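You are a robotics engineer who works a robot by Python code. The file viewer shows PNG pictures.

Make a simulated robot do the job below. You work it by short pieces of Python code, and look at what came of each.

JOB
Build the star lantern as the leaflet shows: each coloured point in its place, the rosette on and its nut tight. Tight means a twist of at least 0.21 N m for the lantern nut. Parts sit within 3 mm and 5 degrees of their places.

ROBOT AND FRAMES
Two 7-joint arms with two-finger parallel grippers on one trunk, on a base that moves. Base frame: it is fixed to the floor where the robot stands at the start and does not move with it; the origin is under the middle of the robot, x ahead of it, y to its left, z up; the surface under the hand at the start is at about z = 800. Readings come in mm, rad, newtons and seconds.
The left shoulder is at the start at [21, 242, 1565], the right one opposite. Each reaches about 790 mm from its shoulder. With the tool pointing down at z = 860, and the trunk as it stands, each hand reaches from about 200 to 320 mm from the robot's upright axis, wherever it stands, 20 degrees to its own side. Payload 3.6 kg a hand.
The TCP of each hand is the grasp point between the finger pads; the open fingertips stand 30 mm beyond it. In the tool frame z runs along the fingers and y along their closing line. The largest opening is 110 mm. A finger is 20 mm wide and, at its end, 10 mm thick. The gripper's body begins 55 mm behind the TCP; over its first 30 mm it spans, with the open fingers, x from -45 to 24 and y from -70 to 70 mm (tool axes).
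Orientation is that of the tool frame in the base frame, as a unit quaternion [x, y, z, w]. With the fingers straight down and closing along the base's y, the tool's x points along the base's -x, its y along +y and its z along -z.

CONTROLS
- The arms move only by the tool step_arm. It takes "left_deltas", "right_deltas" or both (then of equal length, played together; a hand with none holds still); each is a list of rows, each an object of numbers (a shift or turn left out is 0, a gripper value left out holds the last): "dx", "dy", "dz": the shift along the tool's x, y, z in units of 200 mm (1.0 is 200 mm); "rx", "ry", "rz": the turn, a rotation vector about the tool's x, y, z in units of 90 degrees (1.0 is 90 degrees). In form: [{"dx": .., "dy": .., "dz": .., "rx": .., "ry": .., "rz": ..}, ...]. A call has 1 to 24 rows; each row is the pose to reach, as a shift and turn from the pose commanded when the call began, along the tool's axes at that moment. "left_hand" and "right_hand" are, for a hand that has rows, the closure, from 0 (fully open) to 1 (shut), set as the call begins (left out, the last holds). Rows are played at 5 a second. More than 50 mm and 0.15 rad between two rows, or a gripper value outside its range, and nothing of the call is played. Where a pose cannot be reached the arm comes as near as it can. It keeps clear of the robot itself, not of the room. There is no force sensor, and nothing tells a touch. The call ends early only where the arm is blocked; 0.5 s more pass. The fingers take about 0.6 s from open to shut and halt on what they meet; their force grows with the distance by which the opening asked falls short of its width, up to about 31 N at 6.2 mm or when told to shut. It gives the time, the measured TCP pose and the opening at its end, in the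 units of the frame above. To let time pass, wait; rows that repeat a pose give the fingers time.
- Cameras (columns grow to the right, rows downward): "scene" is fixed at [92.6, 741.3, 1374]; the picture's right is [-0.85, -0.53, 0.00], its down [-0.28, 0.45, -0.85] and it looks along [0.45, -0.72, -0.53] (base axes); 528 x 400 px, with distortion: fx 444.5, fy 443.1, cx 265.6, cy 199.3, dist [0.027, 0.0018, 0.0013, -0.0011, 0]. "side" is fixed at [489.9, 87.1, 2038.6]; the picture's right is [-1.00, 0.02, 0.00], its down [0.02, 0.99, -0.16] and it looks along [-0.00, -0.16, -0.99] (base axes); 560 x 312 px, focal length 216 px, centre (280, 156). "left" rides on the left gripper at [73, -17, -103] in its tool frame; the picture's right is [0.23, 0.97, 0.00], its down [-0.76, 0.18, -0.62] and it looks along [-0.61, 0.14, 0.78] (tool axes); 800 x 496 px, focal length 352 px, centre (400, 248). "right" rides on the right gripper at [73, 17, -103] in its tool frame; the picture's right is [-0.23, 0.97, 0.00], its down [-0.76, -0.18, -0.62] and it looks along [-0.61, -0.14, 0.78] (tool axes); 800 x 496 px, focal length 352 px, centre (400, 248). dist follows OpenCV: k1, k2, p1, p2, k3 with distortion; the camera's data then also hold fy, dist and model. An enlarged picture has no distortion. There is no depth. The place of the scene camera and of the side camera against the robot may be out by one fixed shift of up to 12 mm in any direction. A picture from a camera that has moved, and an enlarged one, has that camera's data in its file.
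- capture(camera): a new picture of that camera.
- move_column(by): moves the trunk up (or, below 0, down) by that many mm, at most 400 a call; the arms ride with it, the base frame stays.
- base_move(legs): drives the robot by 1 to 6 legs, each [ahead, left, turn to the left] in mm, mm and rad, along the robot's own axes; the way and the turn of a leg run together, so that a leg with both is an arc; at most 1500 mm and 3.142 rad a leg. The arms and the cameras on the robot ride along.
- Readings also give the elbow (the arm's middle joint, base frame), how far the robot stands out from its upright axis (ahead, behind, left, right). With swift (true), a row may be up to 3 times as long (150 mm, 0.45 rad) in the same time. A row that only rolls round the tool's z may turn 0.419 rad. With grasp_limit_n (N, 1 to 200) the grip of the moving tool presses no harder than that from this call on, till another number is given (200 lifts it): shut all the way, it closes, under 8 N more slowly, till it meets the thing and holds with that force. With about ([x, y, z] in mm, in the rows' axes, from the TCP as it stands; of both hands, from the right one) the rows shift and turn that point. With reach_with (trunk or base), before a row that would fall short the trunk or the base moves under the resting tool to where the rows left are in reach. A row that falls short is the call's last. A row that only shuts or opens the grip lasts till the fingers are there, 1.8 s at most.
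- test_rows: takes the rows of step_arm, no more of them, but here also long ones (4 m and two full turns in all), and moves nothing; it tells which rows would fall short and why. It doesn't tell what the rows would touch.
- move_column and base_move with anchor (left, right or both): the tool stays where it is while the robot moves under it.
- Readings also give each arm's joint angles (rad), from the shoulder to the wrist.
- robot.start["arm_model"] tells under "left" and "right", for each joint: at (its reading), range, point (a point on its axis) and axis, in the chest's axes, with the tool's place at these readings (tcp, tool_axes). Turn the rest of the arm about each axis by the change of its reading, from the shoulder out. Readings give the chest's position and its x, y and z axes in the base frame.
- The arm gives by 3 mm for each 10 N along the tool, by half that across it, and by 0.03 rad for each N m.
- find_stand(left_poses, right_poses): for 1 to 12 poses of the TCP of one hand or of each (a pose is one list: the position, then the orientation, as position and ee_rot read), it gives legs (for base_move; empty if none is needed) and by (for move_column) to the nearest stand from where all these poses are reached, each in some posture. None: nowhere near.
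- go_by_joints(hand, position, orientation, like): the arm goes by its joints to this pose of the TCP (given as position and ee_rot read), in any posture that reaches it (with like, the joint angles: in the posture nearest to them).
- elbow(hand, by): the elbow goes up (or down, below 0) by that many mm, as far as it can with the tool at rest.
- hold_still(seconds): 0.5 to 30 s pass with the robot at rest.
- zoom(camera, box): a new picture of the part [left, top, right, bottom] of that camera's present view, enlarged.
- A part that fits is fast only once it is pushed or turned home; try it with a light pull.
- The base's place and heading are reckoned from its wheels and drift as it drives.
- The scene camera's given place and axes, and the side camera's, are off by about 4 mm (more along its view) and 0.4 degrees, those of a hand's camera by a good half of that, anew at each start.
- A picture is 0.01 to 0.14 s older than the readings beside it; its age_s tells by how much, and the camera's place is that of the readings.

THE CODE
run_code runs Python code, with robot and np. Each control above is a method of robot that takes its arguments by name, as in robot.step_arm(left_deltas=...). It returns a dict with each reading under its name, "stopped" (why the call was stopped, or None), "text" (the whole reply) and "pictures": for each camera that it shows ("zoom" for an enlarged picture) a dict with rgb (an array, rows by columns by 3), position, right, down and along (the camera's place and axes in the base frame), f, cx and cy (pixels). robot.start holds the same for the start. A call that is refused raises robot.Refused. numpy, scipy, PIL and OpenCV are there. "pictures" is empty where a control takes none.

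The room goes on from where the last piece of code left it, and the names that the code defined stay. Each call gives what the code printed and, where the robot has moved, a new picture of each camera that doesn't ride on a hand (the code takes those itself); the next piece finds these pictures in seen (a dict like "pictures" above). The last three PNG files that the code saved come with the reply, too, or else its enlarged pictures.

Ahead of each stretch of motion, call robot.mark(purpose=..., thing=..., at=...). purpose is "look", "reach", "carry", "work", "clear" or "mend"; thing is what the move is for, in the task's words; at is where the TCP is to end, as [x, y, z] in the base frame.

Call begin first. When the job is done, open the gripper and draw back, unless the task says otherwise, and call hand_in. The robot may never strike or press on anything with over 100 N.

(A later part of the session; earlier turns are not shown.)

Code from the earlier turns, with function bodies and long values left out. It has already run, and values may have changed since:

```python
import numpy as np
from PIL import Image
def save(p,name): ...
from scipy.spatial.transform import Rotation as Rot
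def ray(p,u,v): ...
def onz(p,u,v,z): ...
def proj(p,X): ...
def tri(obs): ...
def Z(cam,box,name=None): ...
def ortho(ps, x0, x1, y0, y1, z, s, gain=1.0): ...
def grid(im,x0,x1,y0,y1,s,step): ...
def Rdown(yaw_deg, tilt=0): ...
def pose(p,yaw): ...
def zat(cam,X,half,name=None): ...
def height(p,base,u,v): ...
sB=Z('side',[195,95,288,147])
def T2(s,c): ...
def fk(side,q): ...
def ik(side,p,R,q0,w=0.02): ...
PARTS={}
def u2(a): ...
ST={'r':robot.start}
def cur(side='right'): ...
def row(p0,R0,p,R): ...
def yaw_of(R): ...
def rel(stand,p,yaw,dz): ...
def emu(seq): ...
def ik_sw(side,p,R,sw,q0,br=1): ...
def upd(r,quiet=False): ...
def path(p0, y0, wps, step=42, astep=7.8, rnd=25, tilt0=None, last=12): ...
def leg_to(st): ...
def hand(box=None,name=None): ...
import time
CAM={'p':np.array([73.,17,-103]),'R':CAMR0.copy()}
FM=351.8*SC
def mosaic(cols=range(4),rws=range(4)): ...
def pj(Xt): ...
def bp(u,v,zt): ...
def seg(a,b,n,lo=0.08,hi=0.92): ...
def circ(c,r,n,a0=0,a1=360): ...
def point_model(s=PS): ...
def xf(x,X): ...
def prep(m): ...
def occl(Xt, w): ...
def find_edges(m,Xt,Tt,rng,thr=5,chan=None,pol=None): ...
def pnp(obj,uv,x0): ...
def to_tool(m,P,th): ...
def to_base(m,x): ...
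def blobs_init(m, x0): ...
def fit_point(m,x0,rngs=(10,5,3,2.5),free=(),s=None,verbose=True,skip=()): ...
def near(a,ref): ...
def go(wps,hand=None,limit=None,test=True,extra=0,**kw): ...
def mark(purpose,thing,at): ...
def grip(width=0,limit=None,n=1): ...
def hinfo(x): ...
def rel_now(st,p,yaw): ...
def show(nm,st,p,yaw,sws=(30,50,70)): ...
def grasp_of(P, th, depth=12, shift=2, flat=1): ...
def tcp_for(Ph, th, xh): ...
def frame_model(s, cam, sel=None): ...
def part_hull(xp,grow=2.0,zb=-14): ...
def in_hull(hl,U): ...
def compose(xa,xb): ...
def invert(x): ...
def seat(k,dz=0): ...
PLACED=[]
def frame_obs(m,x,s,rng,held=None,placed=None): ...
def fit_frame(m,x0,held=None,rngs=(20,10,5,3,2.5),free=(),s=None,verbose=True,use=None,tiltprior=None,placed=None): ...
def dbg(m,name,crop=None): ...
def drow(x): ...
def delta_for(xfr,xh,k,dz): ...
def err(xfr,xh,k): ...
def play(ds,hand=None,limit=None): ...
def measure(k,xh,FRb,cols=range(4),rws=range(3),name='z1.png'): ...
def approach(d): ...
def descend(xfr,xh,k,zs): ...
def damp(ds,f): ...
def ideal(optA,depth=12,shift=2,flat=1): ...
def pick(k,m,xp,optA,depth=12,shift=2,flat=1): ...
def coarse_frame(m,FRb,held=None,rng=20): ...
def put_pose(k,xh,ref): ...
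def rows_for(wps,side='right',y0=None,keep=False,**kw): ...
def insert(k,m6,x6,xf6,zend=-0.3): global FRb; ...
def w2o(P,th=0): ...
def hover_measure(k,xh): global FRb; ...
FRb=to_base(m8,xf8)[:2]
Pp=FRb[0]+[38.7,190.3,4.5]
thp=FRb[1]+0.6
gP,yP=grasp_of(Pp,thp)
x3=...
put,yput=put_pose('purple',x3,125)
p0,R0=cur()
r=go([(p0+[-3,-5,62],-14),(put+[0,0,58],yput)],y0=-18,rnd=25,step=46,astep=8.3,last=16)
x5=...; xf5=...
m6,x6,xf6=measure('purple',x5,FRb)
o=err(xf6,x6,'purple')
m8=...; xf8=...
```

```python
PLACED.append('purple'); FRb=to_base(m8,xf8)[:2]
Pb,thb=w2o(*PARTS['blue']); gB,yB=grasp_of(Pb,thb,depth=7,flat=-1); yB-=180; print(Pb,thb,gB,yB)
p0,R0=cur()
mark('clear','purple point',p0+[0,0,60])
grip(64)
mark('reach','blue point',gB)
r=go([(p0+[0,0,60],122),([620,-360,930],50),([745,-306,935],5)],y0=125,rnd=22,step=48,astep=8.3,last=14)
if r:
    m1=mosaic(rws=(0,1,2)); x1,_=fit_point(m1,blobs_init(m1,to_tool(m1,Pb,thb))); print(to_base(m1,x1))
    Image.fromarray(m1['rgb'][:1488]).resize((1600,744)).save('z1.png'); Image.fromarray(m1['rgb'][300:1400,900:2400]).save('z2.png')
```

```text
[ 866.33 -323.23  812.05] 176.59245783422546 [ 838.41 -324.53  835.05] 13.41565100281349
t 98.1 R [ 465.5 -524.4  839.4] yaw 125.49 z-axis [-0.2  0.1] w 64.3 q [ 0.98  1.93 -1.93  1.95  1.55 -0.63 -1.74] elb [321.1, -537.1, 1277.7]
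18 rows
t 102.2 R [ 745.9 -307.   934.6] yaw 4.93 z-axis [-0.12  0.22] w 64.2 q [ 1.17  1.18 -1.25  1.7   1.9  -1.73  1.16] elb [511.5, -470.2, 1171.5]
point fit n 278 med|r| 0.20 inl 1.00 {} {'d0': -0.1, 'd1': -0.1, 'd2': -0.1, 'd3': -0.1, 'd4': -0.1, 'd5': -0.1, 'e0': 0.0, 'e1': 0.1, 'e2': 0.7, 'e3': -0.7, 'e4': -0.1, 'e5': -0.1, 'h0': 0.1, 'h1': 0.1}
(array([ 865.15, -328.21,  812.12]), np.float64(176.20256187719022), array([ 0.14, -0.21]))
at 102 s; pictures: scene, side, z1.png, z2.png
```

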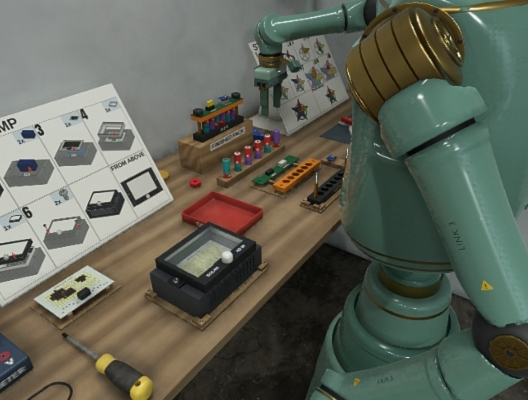

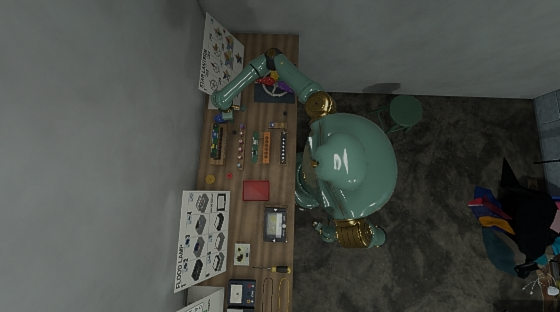

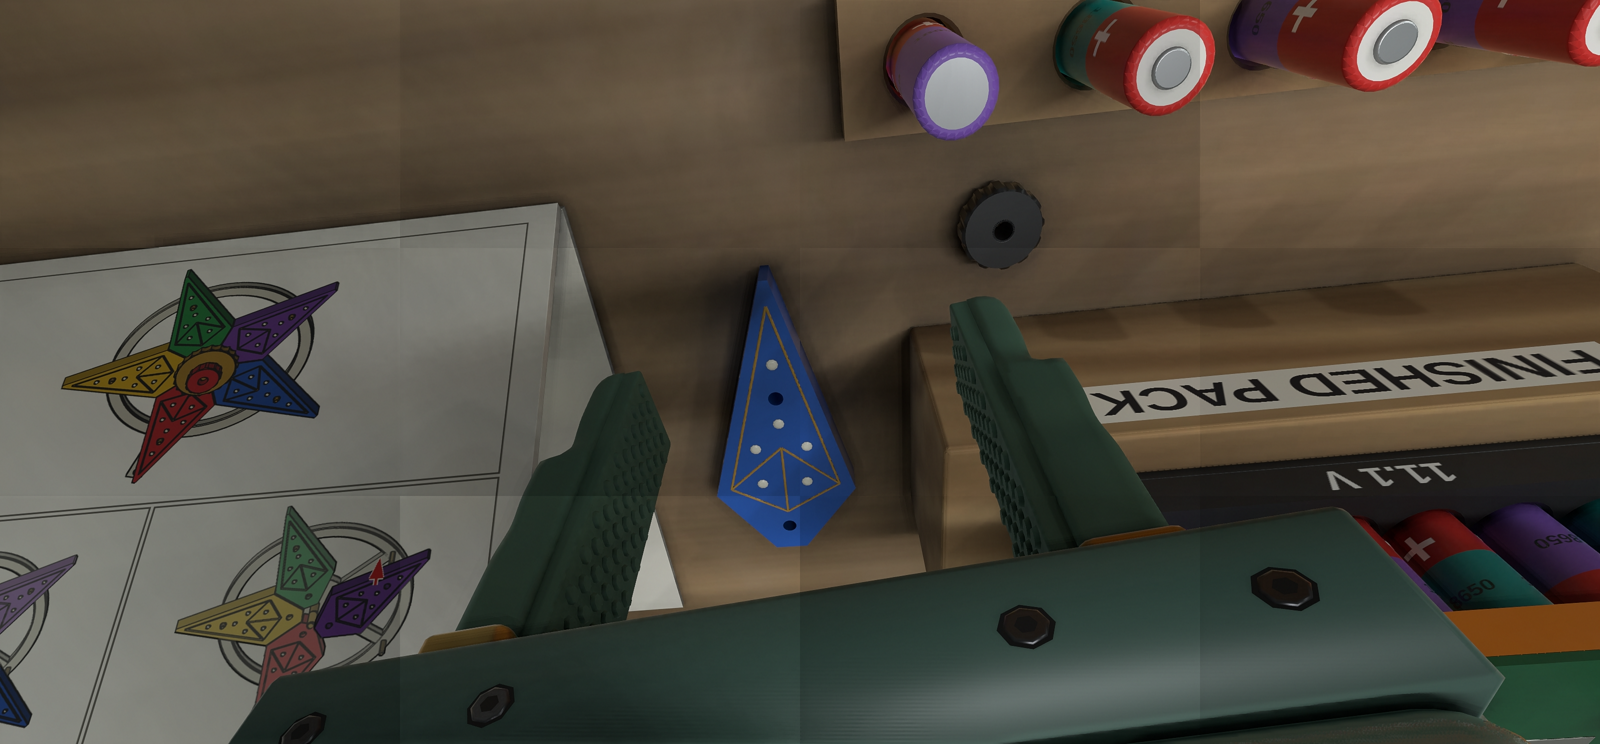

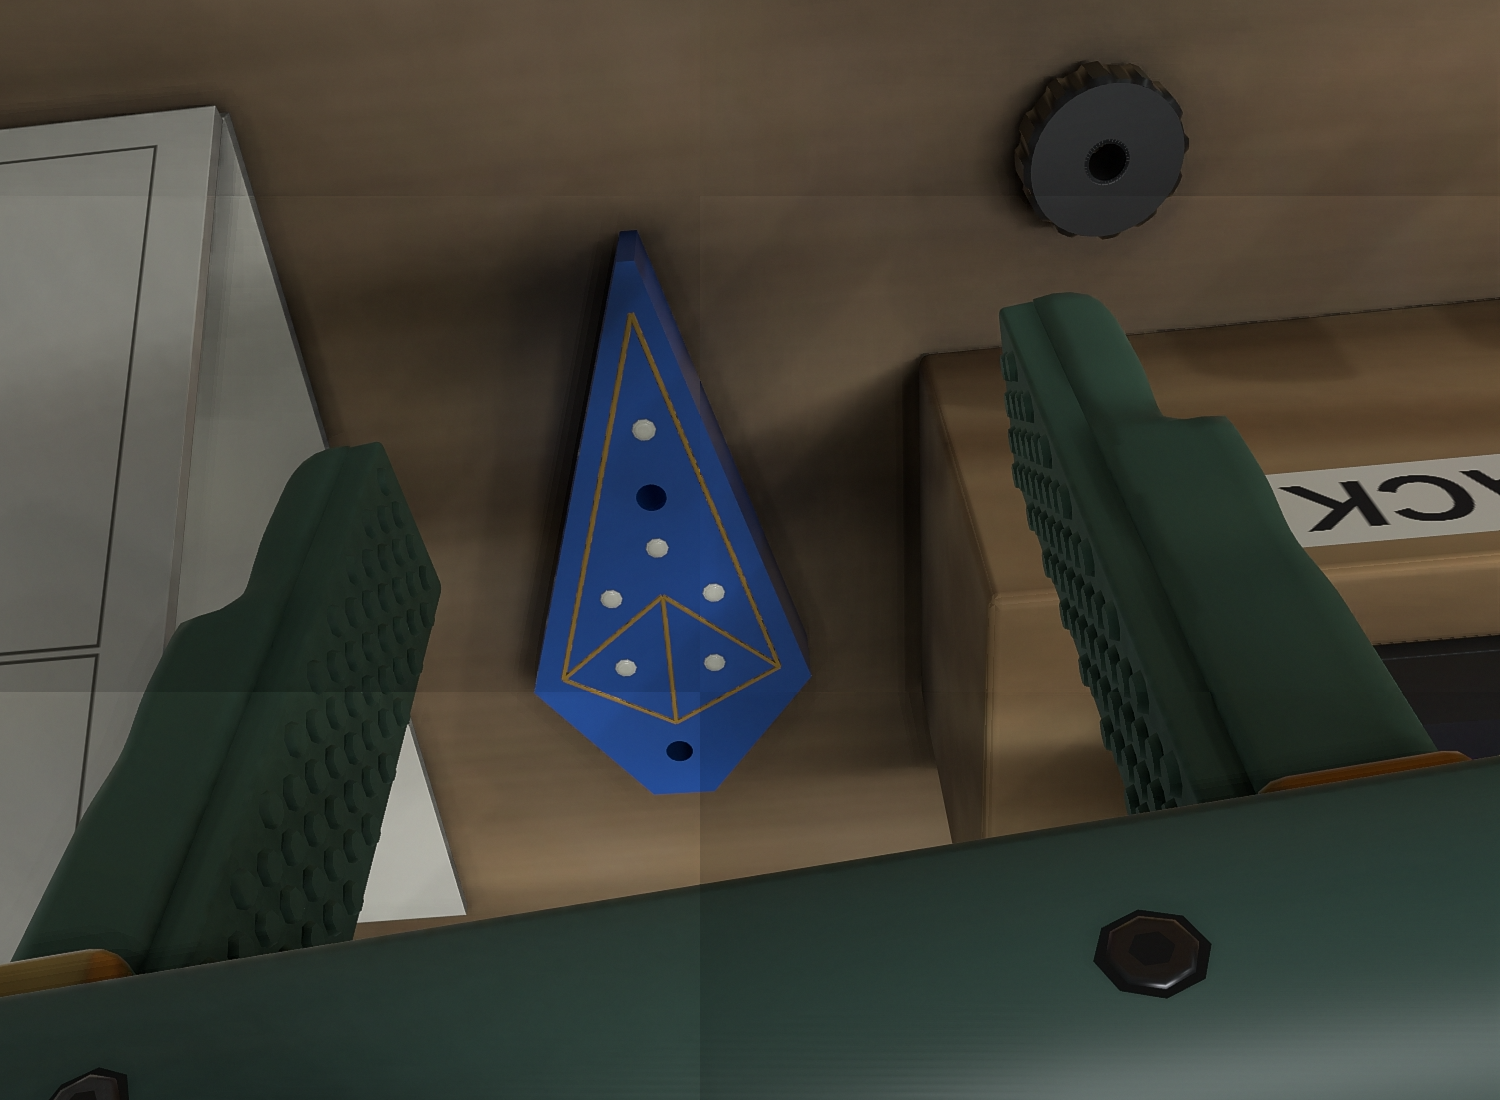

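```python
Pb,thb,_=to_base(m1,x1)
xB=np.r_[Pb,0,0,np.radians(thb)]; T_bt=compose(xB,invert(x1))   # tool pose in a level frame tied to the blue point
def mray(u,v):
    d=np.array([(u-1599.5)/FM,(v-991.5)/FM,1])@CAM['R']; return xf(T_bt,CAM['p']),Rot.from_rotvec(T_bt[3:]).apply(d)
def mz(u,v,z): o,d=mray(u,v); return o+d*(z-o[2])/d[2]
c=lambda u,v:(u+900,v+300)
L0=mz(*c(226,114),800);L1=mz(*c(466,914),800); print('leaflet plate edge',L0,L1,'dir',np.degrees(np.arctan2(*(L1-L0)[[1,0]])))
nL=np.cross([0,0,1],L1-L0);nL/=np.linalg.norm(nL)
for uv in [(216,106),(190,400),(166,640)]:
    o,d=mray(*c(*uv)); print('  leaflet edge',o+d*((L0-o)@nL)/(d@nL))
B0=mz(*c(922,354),798);B1=mz(*c(952,842),798); print('box bottom',B0,mz(*c(921,720),798),B1)
o,d=mray(*c(991,596)); t=((B0[:2]-o[:2])@d[:2])/(d[:2]@d[:2]); print('box top',o+t*d, mz(*c(986,838),(o+t*d)[2]))
print('cell top',mz(1912,184,868),'nut',mz(*c(1107,162),808))
# side-camera points mapped through the blue point
def s2b(P): return Rot.from_euler('z',thb-PARTS['blue'][1],degrees=True).apply(np.array(P)-PARTS['blue'][0])+Pb
for nm,uv,z in [('leaflet corner',(808,266),802),('plate back',(237,250),802),('box bottom',(615,592),800),('box top',(557,519),880),('box top back',(305,513),880),('pcb',(447,530),952),('pcb back',(328,525),952),('nut',(372,547),965),('nut edge',(372,505),965),('table back',(150,500),800)]:
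    print(nm,s2b(onz(sB,uv[0]/3,uv[1]/3,z)))
print('leaflet top',s2b([869,-401,1067]))
# finger thickness: outline points on the plane x=+10 of the tool
def on_x(u,v,x):
    d=np.array([(u-1599.5)/FM,(v-991.5)/FM,1])@CAM['R']; return CAM['p']+d*(x-CAM['p'][0])/d[0]
for uv in [(1000,311),(1095,300),(1162,414),(1226,418),(1298,545),(1330,582),(1435,750),(1470,758)]: print(uv,on_x(*c(*uv),10))
for uv in [(2*1338,2*507),(2*1504,2*678),(2*1480,2*715)]: print(uv,on_x(*uv,22.5))
```

```text
leaflet plate edge [ 729.79 -382.12  800.  ] [ 920.74 -390.06  800.  ] dir -2.380026391335409
  leaflet edge [ 727.55 -382.03  803.43]
  leaflet edge [ 755.45 -383.19  850.24]
  leaflet edge [ 774.38 -383.98  883.57]
box bottom [ 788.88 -271.9   798.  ] [ 876.01 -276.    798.  ] [ 914.89 -270.41  798.  ]
box top [ 788.87 -271.87  875.46] [ 836.22 -273.35  875.46]
cell top [ 702.67 -267.24  868.  ] nut [ 755.07 -242.09  808.  ]
leaflet corner [ 728.31 -384.15  800.12]
plate back [ 919.32 -389.78  800.12]
box bottom [ 789.12 -272.18  798.12]
box top [ 788.37 -271.97  878.12]
box top back [ 866.49 -273.9   878.12]
pcb [ 801.39 -245.98  950.12]
pcb back [ 836.   -247.49  950.12]
nut [ 818.89 -236.88  963.12]
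nut edge [ 819.48 -249.37  963.12]
table back [ 944.32 -303.71  798.12]
leaflet top [ 875.81 -386.8  1065.12]
(1000, 311) [10.   32.44 28.37]
(1095, 300) [10.   41.21 26.35]
(1162, 414) [10.   41.59  2.79]
(1226, 418) [10.   46.02  0.16]
(1298, 545) [ 10.    45.59 -18.72]
(1330, 582) [ 10.    46.14 -23.55]
(1435, 750) [ 10.    46.16 -40.97]
(1470, 758) [ 10.    47.65 -42.07]
(2676, 1014) [ 22.5   54.2  -54.68]
(3008, 1356) [ 22.5   54.48 -73.14]
(2960, 1430) [ 22.5   51.34 -75.58]
at 102 s; pictures: none, as the robot has not moved
```

```python
def boxpts(lo,hi,s=3.):
    ax=[np.linspace(a,b,max(2,int((b-a)/s)+1)) for a,b in zip(lo,hi)]; G=np.stack(np.meshgrid(*ax),-1).reshape(-1,3)
    return G[(np.isclose(G,lo)|np.isclose(G,hi)).sum(1)>=1]
def cyl(r,z0,z1): 
    a=np.radians(np.arange(0,360,8)); return np.array([[r*np.cos(t),r*np.sin(t),z] for t in a for z in np.arange(z0,z1,6.)])
def grip_pts(w,held=None):
    P=[boxpts([-23,-55.5,-100],[23,55.5,-55]),boxpts([-45,-35,-104],[-23,35,-55],5),cyl(42,-235,-100),boxpts([60,-8,-135],[102,42,-90],6)]
    for sg in (1,-1):
        for t,z0,z1,hx in ((10,3,30,10),(14,-41,3,10),(15.6,-55,-41,11)):
            y=sorted([sg*w/2,sg*(w/2+t)]); P.append(boxpts([-hx,y[0],z0],[hx,y[1],z1]))
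    if held is not None:
        X=point_model()[0][:115]; P+=[xf(held,X),xf(held,X+[0,0,-14])]
    return np.vstack(P)
def dbox(P,org,R,lo,hi):
    Q=R.inv().apply(P-org); d=np.maximum(np.maximum(np.array(lo)-Q,Q-np.array(hi)),0); return np.linalg.norm(d,axis=1).min()
Rt=Rot.from_euler('z',-2.38,degrees=True)
OBS={'leaf':(np.array([727.5,-382,803.4]),Rt*Rot.from_euler('y',30.3,degrees=True),[0,-400,0],[5,0,306]),
     'box':(np.array([788.9,-271.9,798]),Rt,[0,0,0],[87,230,79]),
     'pack':(np.array([788.9,-271.9,798]),Rt,[9,24,79],[52,210,153]),
     'pnut':(np.array([788.9,-271.9,798]),Rt,[16,23,150],[45,50,167]),
     'cell':(np.array([702.7,-267.2,798]),Rt,[-10,-10,0],[10,250,73]),
     'wall':(np.array([944,-304,798]),Rt,[0,-500,0],[50,500,900])}
def clear(p,y,w,held=None):
    P=Rdown(y).apply(grip_pts(w,held))+p; return {k:round(float(dbox(P,*o)),1) for k,o in OBS.items()}
gB,yB=grasp_of(Pb,thb,depth=7,flat=-1); yB-=180; print(gB,yB,clear(gB,yB,62))
pB=T_bt[:3]; print('now',pB,cur()[0],clear(pB,5,64))
wpsB=[([815,-311,930],0),([856,-314,912],0),([856,-325,880],5),(gB+[4,0,16],yB-1),(gB,yB)]
for p,y in path(pB,5,wpsB,step=12,rnd=8,last=5): print(p.round(1),round(y,1),clear(p,y,62))
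```

```text
[ 837.22 -329.32  835.12] 13.025755045778254 {'leaf': 13.9, 'box': 7.5, 'pack': 20.7, 'pnut': 25.2, 'cell': 65.8, 'wall': 53.0}
now [ 745.59 -306.56  934.22] [ 745.9 -307.   934.6] {'leaf': 43.5, 'box': 45.3, 'pack': 44.4, 'pnut': 35.5, 'cell': 38.4, 'wall': 149.0}
[ 757.5 -307.3  933.5] 4.1 {'leaf': 39.1, 'box': 35.7, 'pack': 37.2, 'pnut': 31.2, 'cell': 45.5, 'wall': 137.5}
[ 769.4 -308.1  932.8] 3.3 {'leaf': 36.1, 'box': 28.3, 'pack': 26.3, 'pnut': 28.3, 'cell': 54.5, 'wall': 126.1}
[ 781.2 -308.8  932.1] 2.4 {'leaf': 32.3, 'box': 25.1, 'pack': 17.9, 'pnut': 21.4, 'cell': 64.7, 'wall': 114.6}
[ 793.1 -309.6  931.3] 1.6 {'leaf': 26.1, 'box': 24.3, 'pack': 15.9, 'pnut': 15.3, 'cell': 75.6, 'wall': 103.2}
[ 805.  -310.4  930.5] 0.7 {'leaf': 21.3, 'box': 23.5, 'pack': 16.3, 'pnut': 15.1, 'cell': 86.9, 'wall': 91.8}
[ 816.7 -311.1  928.4] 0.2 {'leaf': 19.8, 'box': 21.4, 'pack': 16.7, 'pnut': 14.7, 'cell': 97.8, 'wall': 80.4}
[ 827.8 -311.9  924.3] 0.0 {'leaf': 18.8, 'box': 17.3, 'pack': 17.0, 'pnut': 14.6, 'cell': 107.7, 'wall': 69.3}
[ 838.7 -312.7  919.6] 0.0 {'leaf': 17.9, 'box': 12.6, 'pack': 17.7, 'pnut': 11.5, 'cell': 117.6, 'wall': 58.4}
[ 849.3 -313.8  914.1] 0.1 {'leaf': 16.7, 'box': 7.1, 'pack': 17.6, 'pnut': 8.6, 'cell': 127.2, 'wall': 47.8}
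[ 855.3 -316.6  904.6] 1.2 {'leaf': 13.8, 'box': 0.4, 'pack': 14.2, 'pnut': 10.8, 'cell': 129.9, 'wall': 41.0}
[ 855.9 -320.4  893.3] 2.9 {'leaf': 9.5, 'box': 3.9, 'pack': 15.5, 'pnut': 15.1, 'cell': 119.3, 'wall': 39.3}
[ 855.  -323.9  882. ] 4.9 {'leaf': 5.4, 'box': 3.9, 'pack': 19.2, 'pnut': 19.1, 'cell': 108.5, 'wall': 39.1}
[ 851.2 -326.3  871. ] 7.2 {'leaf': 4.2, 'box': 5.7, 'pack': 21.3, 'pnut': 21.5, 'cell': 97.7, 'wall': 41.6}
[ 846.  -327.9  860.3] 9.7 {'leaf': 6.8, 'box': 7.5, 'pack': 21.9, 'pnut': 22.4, 'cell': 87.5, 'wall': 45.6}
[ 841.4 -329.   849.4] 11.7 {'leaf': 9.5, 'box': 8.8, 'pack': 21.7, 'pnut': 22.4, 'cell': 77.9, 'wall': 49.3}
[ 838.5 -329.3  839.9] 12.7 {'leaf': 12.4, 'box': 8.4, 'pack': 21.0, 'pnut': 23.3, 'cell': 69.8, 'wall': 51.8}
[ 837.2 -329.3  835.1] 13.0 {'leaf': 13.9, 'box': 7.5, 'pack': 20.7, 'pnut': 25.2, 'cell': 65.8, 'wall': 53.0}
at 102 s; pictures: none, as the robot has not moved
```

```python
from scipy.optimize import minimize
def mk(w,held=None):
    G=grip_pts(w,held); G=G[(np.abs(G[:,1])>24)|(G[:,2]>20)]
    def f(p,y):
        P=Rdown(y).apply(G)+p; return np.array([dbox(P,*OBS[k]) for k in ('leaf','box','pack','pnut','wall')])
    return f
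xiB=ideal(True,7,2,-1)
for nm,f in (('in',mk(61)),('out',mk(53.4,xiB))):
    for z in (850,865,880,895,905,915,930):
        best=max(((min(f([x,y,z],a).min(),14)-0.02*abs(x-837)-0.05*abs(a-8),x,y,a) for x in (837,850,865) for y in np.arange(-332,-310,2.) for a in (-2,3,8,13)))
        print(nm,z,best[1:],f([best[1],best[2],z],best[3]))
```

```text
in 850 (850, np.float64(-332.0), 8) [13.04 11.94 26.79 27.05 42.19]
in 865 (865, np.float64(-332.0), 3) [13.74 11.65 27.54 27.33 29.69]
in 880 (865, np.float64(-332.0), 8) [11.25 11.31 28.86 29.15 27.2 ]
in 895 (865, np.float64(-326.0), 13) [ 8.74  9.19 23.7  24.61 25.35]
in 905 (837, np.float64(-322.0), -2) [ 8.91  7.49 18.84 15.59 60.93]
in 915 (837, np.float64(-320.0), -2) [10.94  9.71 23.93 14.48 61.01]
in 930 (837, np.float64(-312.0), 8) [17.63 23.   16.49 16.06 56.01]
out 850 (850, np.float64(-330.0), 8) [13.54 13.68 24.82 25.06 42.27]
out 865 (865, np.float64(-332.0), 8) [13.67 15.05 28.86 29.15 27.2 ]
out 880 (865, np.float64(-332.0), 13) [13.71 14.99 29.53 30.42 25.1 ]
out 895 (865, np.float64(-322.0), -2) [10.01 10.15 15.79 17.51 32.95]
out 905 (865, np.float64(-322.0), -2) [10.01 10.15 18.18 17.51 32.95]
out 915 (850, np.float64(-320.0), -2) [11.38 11.86 23.66 14.07 48.02]
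out 930 (837, np.float64(-312.0), 8) [17.63 18.51 20.23 19.62 56.01]
at 102 s; pictures: none, as the robot has not moved
```

```python
fin=mk(62)
wpsB=[([815,-311,932],0),([848,-318,918],-2),([862,-324.5,901],-2),([863,-330,878],3),([846,-329,853],11)]
pp=path(pB,5,wpsB,step=18,rnd=5,last=7); print(len(pp),'min clearance',[round(float(fin(p,y).min()),1) for p,y in pp])
RB=Rot.from_rotvec(T_bt[3:]); rows=[row(pB,RB,p,Rdown(y)) for p,y in pp]
t=robot.test_rows(right_deltas=rows+[row(pB,RB,gB,Rdown(yB))])['text']; print(t)
if 'every row' in t and min(fin(p,y).min() for p,y in pp)>6.5:
    mark('reach','blue point',gB)
    upd(robot.step_arm(right_deltas=rows,right_hand=1-61/110))
    m2=mosaic(rws=(0,1,2)); x2,_=fit_point(m2,blobs_init(m2,to_tool(m2,Pb,thb))); print(to_base(m2,x2)); T2=compose(xB,invert(x2)); print(T2[:3],yaw_of(Rot.from_rotvec(T2[3:])))
    Image.fromarray(m2['rgb'][:1488]).resize((1600,744)).save('z1.png')
```

```text
11 min clearance [31.1, 18.0, 15.1, 16.0, 16.0, 10.0, 7.5, 2.9, 8.2, 8.7, 8.6]
every row is in reach
at 102 s; pictures: scene, side
```

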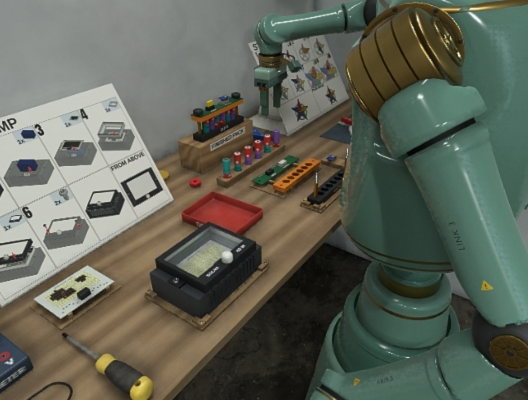

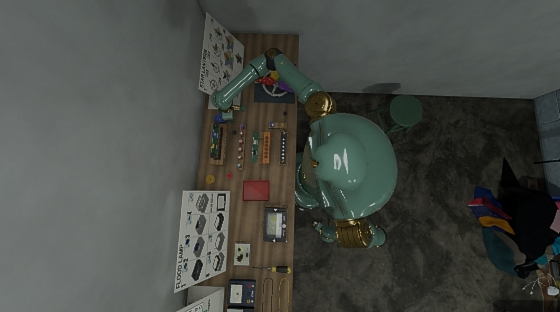

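```python
def mk(w,held=None):
    G=grip_pts(w,held); G=G[((np.abs(G[:,1])>29)&(np.abs(G[:,0])>7)&(G[:,0]<50))|(G[:,2]>31)]
    O=[(OBS[k][0],OBS[k][1].as_matrix(),np.array(OBS[k][2]),np.array(OBS[k][3])) for k in ('leaf','box','pack','pnut')]
    def f(p,y):
        P=G@Rdown(y).as_matrix().T+p; out=[]
        for o,R,lo,hi in O:
            Q=(P-o)@R; d=np.maximum(np.maximum(lo-Q,Q-hi),0); out.append(np.sqrt((d*d).sum(1).min()))
        return np.array(out)
    return f
fin=mk(61)
zs=[932,920,908,896,884,870]
def mkw(v): return [([v[3*i],v[3*i+1],z],v[3*i+2]) for i,z in enumerate(zs)]+[([844,-329.3,851],11.5)]
def dense(w0,wps):
    K=np.array([w0]+[np.r_[p,y] for p,y in wps]); return np.vstack([a+(b-a)*np.linspace(0,1,4,endpoint=False)[:,None] for a,b in zip(K[:-1],K[1:])]+[K[-1:]])
def cost(v):
    D=dense(np.r_[pB,5],mkw(v)); c=np.array([fin(d[:3],d[3]).min() for d in D[3:]]); K=v.reshape(-1,3)
    return (np.maximum(0,10-c)**2).sum()+0.004*(np.diff(K,2,axis=0)**2).sum()+0.05*(np.maximum(0,K[:,0]-868)**2).sum()
v0=np.array([[820,-312,3],[850,-318,3],[866,-323,5],[868,-327,9],[866,-330,10],[858,-330,10]],float).ravel()
t0=time.time(); so=minimize(cost,v0,method='L-BFGS-B',options=dict(eps=0.05,maxiter=25)); print(time.time()-t0,so.fun,so.x.reshape(-1,3))
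wpsB=mkw(so.x); pp=path(pB,5,wpsB,step=18,rnd=3,last=7); 
for p,y in path(pB,5,wpsB,step=7,rnd=3,last=7)[8:]: print(p.round(1),round(y,1),fin(p,y))
```

```text
20.027031898498535 16.977110062600563 [[ 822.   -313.2     0.03]
 [ 857.16 -319.83   -6.67]
 [ 878.56 -323.5     4.51]
 [ 872.54 -328.28   12.07]
 [ 866.82 -331.11   12.46]
 [ 858.16 -332.84   10.09]]
[ 807.1 -311.9  932.4] 1.0 [19.72 25.43 18.2  17.2 ]
[ 813.9 -312.5  932.2] 0.6 [18.65 25.23 18.57 17.57]
[ 820.7 -313.2  931.8] 0.0 [17.8  24.84 19.02 18.02]
[ 827.3 -314.2  930.2] -1.0 [16.59 23.19 19.94 18.55]
[ 833.7 -315.4  928. ] -2.2 [15.47 21.04 21.14 18.96]
[ 840.1 -316.6  925.8] -3.4 [14.1  18.93 21.87 18.54]
[ 846.5 -317.8  923.7] -4.6 [12.83 16.86 22.62 16.99]
[ 852.8 -319.   921.5] -5.8 [11.91 14.85 24.29 15.69]
[ 859.1 -320.2  918.8] -5.4 [11.55 12.61 26.12 16.26]
[ 865.  -321.2  915.6] -2.6 [11.   10.22 24.59 17.87]
[ 870.9 -322.2  912.3] 0.5 [ 9.11  8.68 24.06 20.6 ]
[ 876.5 -323.4  908.5] 3.9 [ 7.87  8.76 24.5  24.04]
[ 875.8 -325.7  902.5] 8.0 [10.22  9.67 24.94 25.4 ]
[ 872.9 -327.9  896.7] 11.2 [12.87 10.74 26.92 27.55]
[ 870.  -329.5  890.7] 12.2 [13.89 12.49 28.11 28.92]
[ 867.  -330.9  884.7] 12.3 [14.06 11.12 28.8  29.61]
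[ 863.6 -331.7  878.8] 11.6 [13.34 11.1  29.   29.61]
[ 860.  -332.4  873. ] 10.6 [12.33 11.91 29.21 29.4 ]
[ 856.2 -332.3  867.3] 10.3 [11.63 11.93 28.8  28.53]
[ 852.1 -331.3  861.9] 10.7 [11.29 11.14 26.37 27.43]
[ 848.1 -330.3  856.4] 11.1 [11.04 10.3  24.46 25.65]
[ 844.  -329.3  851. ] 11.5 [10.78  9.46 22.56 23.29]
at 102 s; pictures: none, as the robot has not moved
```

```python
pp=path(pB,5,wpsB,step=16,rnd=3,last=7); print(len(pp),[round(float(fin(p,y).min()),1) for p,y in pp],min(clear(p,y,61)['wall'] for p,y in pp))
rows=[row(pB,RB,p,Rdown(y)) for p,y in pp]
t=robot.test_rows(right_deltas=rows+[row(pB,RB,gB,Rdown(yB))])['text']; print(t)
if 'every row' in t and min(fin(p,y).min() for p,y in pp)>6.5:
    mark('reach','blue point',gB)
    upd(robot.step_arm(right_deltas=rows,right_hand=1-61/110))
    m2=mosaic(rws=(0,1,2)); x2,_=fit_point(m2,blobs_init(m2,to_tool(m2,Pb,thb))); print(to_base(m2,x2)); T2=compose(xB,invert(x2)); print(T2[:3],yaw_of(Rot.from_rotvec(T2[3:])))
    Image.fromarray(m2['rgb'][:1488]).resize((1600,744)).save('z1.png')
```

```text
14 [31.3, 21.6, 17.0, 17.2, 17.4, 14.6, 12.0, 9.8, 8.8, 11.6, 10.9, 11.6, 10.3, 9.5] 16.5
every row is in reach
t 105.3 R [ 844.8 -329.1  853.1] yaw 11.25 z-axis [-0.1  -0.13] w 61.5 q [ 1.13  0.81 -1.18  0.93  1.76 -1.59  0.58] elb [571.3, -384.4, 1117.8]
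point fit n 260 med|r| 0.20 inl 1.00 {} {'d0': -0.2, 'd1': -0.4, 'd2': -0.2, 'd3': -0.2, 'd4': -0.2, 'd5': 0.1, 'e0': -0.0, 'e1': 0.2, 'e3': -0.2, 'e4': 0.0, 'e5': 0.0, 'h0': 0.0, 'h1': -0.3}
(array([ 864.82, -327.29,  812.2 ]), np.float64(176.16498488901743), array([-0.14,  0.07]))
[ 845.23 -330.09  853.06] 11.287987240052985
at 105 s; pictures: scene, side, z1.png
```

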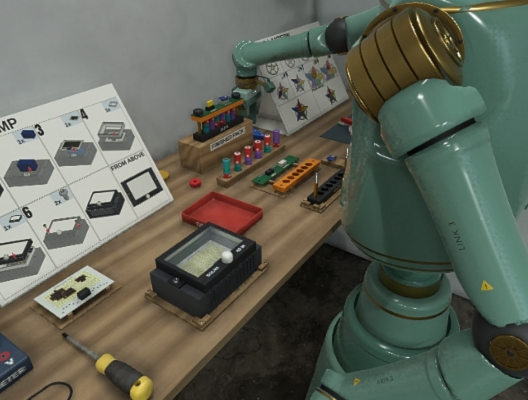

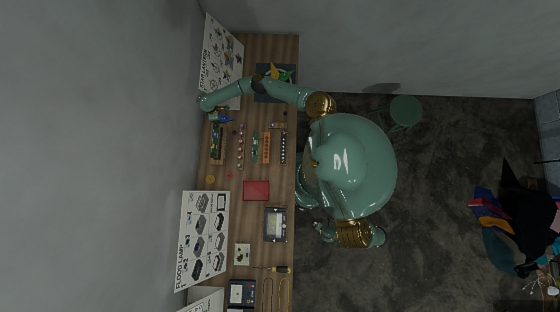

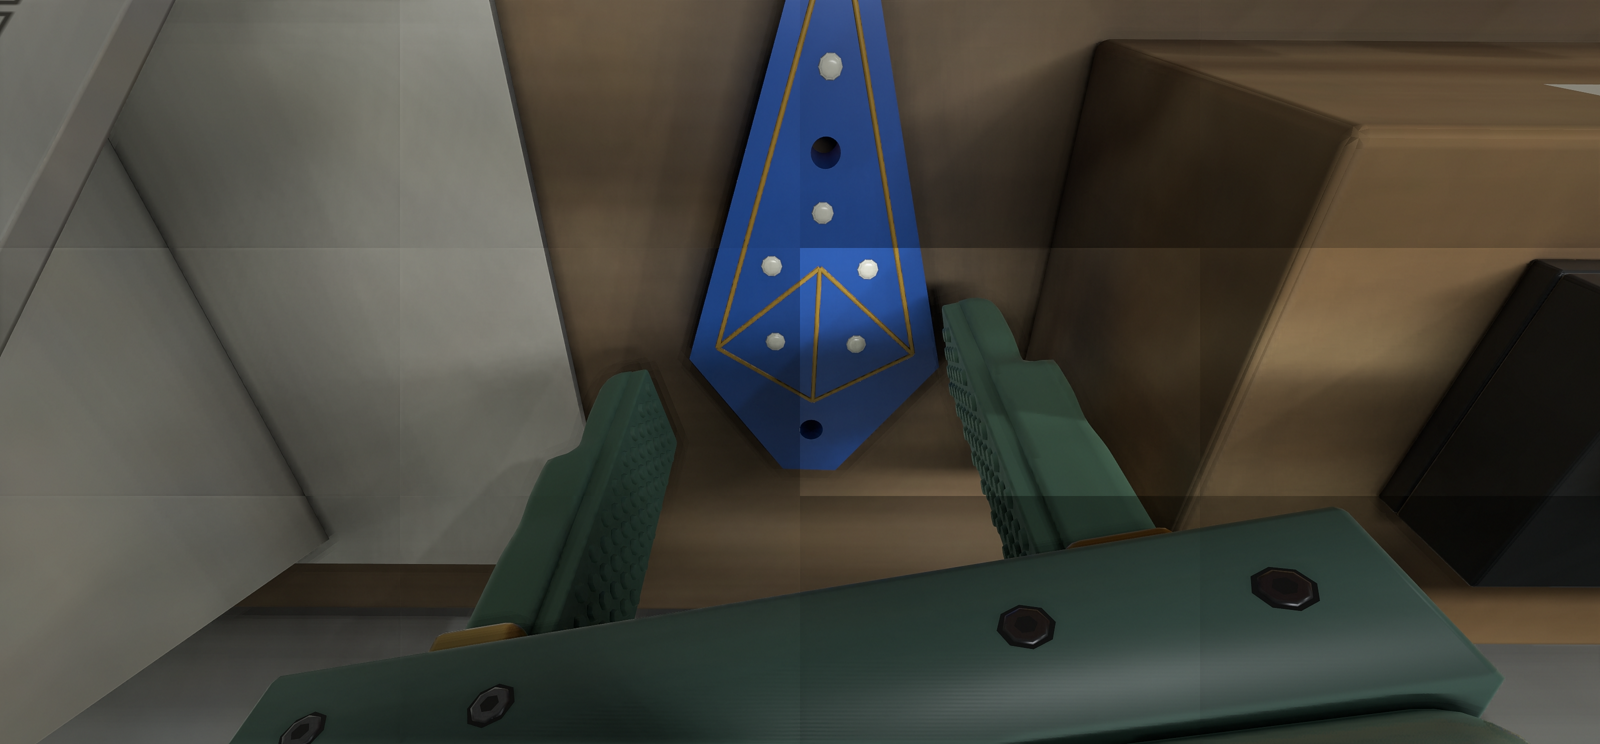

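```python
m3,x3=pick('blue',m2,x2,True,depth=7.5,flat=-1)
T3=compose(xB,invert(x3)); p3=T3[:3]; R3=Rot.from_rotvec(T3[3:]); print(p3,yaw_of(R3))
if ST['r']['right_gripper_width']<56:
    put,yput=put_pose('blue',x3,-93); mark('carry','blue point',put)
    upd(robot.step_arm(right_deltas=[row(p3,R3,p,Rdown(y)) for p,y in [(p3+[0.5,0,4],13),(p3+[3,0,10],12.5),([844,-329.3,851],11.5)]]))
    m4=mosaic(cols=(1,2),rws=(0,1,2)); x4,_=fit_point(m4,blobs_init(m4,x3),skip=('d5','d4')); print(hinfo(x4))
```

```text
t 106.5 R [ 836.9 -329.1  835. ] yaw 12.97 z-axis [0. 0.] w 61.5 q [ 1.09  0.81 -1.18  0.94  1.73 -1.54  0.54] elb [567.7, -388.3, 1111.2]
before hole0 [-27.97  -5.23  22.15]  ang 16.83  tilt [0.12 0.1 ]  ideal hole0 [-27.46  -5.22  22.5 ]  ang 16.82  tilt [-0.  0.]
t 107.7 R [ 837.3 -329.5  834.8] yaw 13.21 z-axis [0.2  0.25] w 53.0 q [ 1.09  0.81 -1.18  0.95  1.73 -1.54  0.53] elb [566.3, -390.5, 1111.4]
point fit n 208 med|r| 0.13 inl 0.98 {} {'d0': -0.6, 'd1': -0.5, 'd2': -0.2, 'd3': -0.3, 'e0': -0.0, 'e1': 0.0, 'e3': -0.0, 'e4': -0.1, 'e5': 0.2, 'h0': -0.1, 'h1': -0.3}
held hole0 [-27.68  -5.59  22.1 ]  ang 16.82  tilt [-0.22  0.2 ]
[ 836.85 -329.09  834.13] 13.021910722912363
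t 108.8 R [ 845.4 -328.7  851.4] yaw 11.59 z-axis [ 0.14 -0.22] w 53.0 q [ 1.12  0.81 -1.18  0.94  1.74 -1.59  0.58] elb [568.5, -386.1, 1115.9]
point fit n 209 med|r| 0.16 inl 0.98 {} {'d0': -0.7, 'd1': -0.4, 'd2': -0.1, 'd3': -0.3, 'e0': 0.1, 'e1': 0.0, 'e3': 0.0, 'e4': -0.1, 'e5': 0.2, 'h0': -0.1, 'h1': -0.3}
hole0 [-27.7   -5.59  22.15]  ang 16.82  tilt [-0.27  0.22]
at 109 s; pictures: scene, side, z1.png
```

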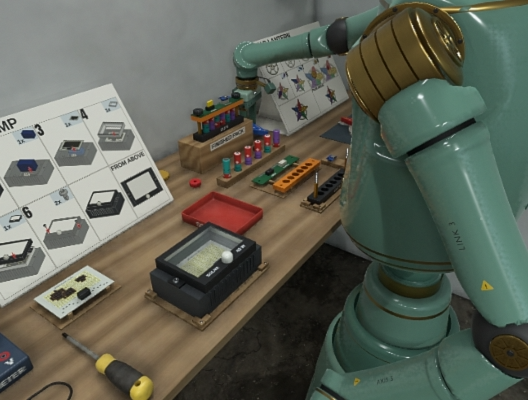

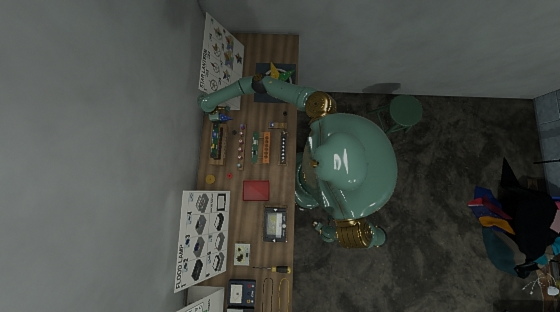

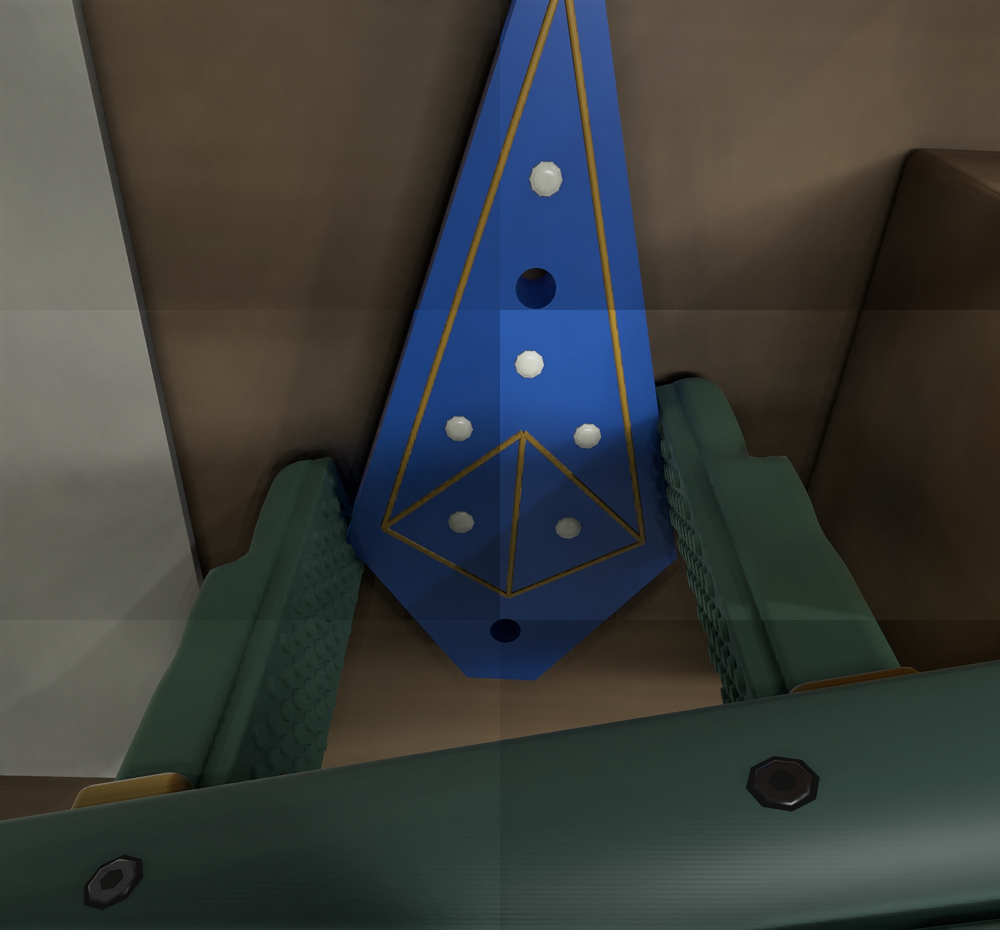

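```python
fout=mk(53,x4)
p4,R4=cur(); p4=p4+np.array([0.,-0.3,-0.3])
put,yput=put_pose('blue',x4,-93); print(put,yput)
ex=[(np.array(p,float),y) for p,y in wpsB[-2::-1]]
pp1=path(p4,11.5,ex,step=17,rnd=3,last=17)
pp2=path(pp1[-1][0],pp1[-1][1],[([745,-308,937],-3),([620,-385,930],-50),(put+[0,0,58],yput)],step=46,astep=8.3,rnd=20,last=16)
pp=pp1+pp2; print(len(pp1),len(pp)); print([min(clear(p,y,53,x4).values()) for p,y in pp[:15]])
rows=[row(p4,R4,p,Rdown(y)) for p,y in pp]
t=robot.test_rows(right_deltas=rows[-24:])['text']; print(t)
```

```text
[ 518.74 -508.4   843.7 ] -93.04464532034291
8 23
[11.8, 13.2, 13.7, 9.2, 10.3, 12.0, 14.7, 17.8, 19.7, 25.5, 30.0, 33.2, 42.3, 52.6, 68.3]
every row is in reach
at 109 s; pictures: scene, side
```

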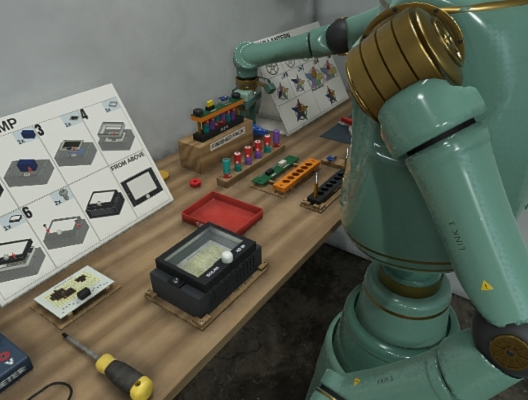

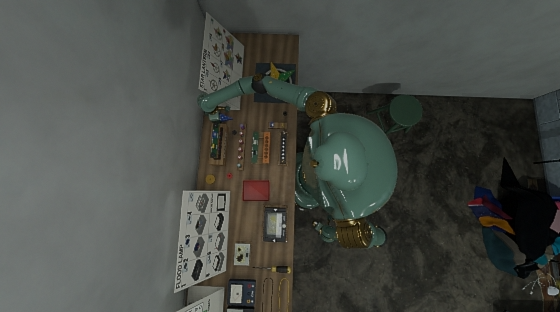

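```python
mark('carry','blue point',put)
r=upd(robot.step_arm(right_deltas=rows))
if r['right_gripper_width']>50: m5,x5,xf5=hover_measure('blue',x4)
```

```text
t 113.8 R [ 516.4 -507.9  901.7] yaw -93.08 z-axis [0.08 0.08] w 53.0 q [ 0.95  1.98 -1.65  2.02  1.73 -0.91  2.14] elb [316.9, -534.4, 1298.0]
hole0 [-27.76  -5.62  22.15]  ang 16.84  tilt [-0.11  0.28]
(array([ 505.26, -555.51,  807.55]), np.float64(0.633064278664118))
frame fit n 1 med|r| 0.00 inl 1.00 {} {'Rot': (1, 0.0)}
(array([ 506.62, -550.2 ,  820.81]), np.float64(11.685939831735565), array([-0.23,  0.12]))
inner hole off [-6.9  -1.18 44.71]  outer hole off [ -8.64 -15.77  44.89]  rot(deg) [  0.49  -0.23 -13.61]
at 114 s; pictures: scene, side, z1.png
```

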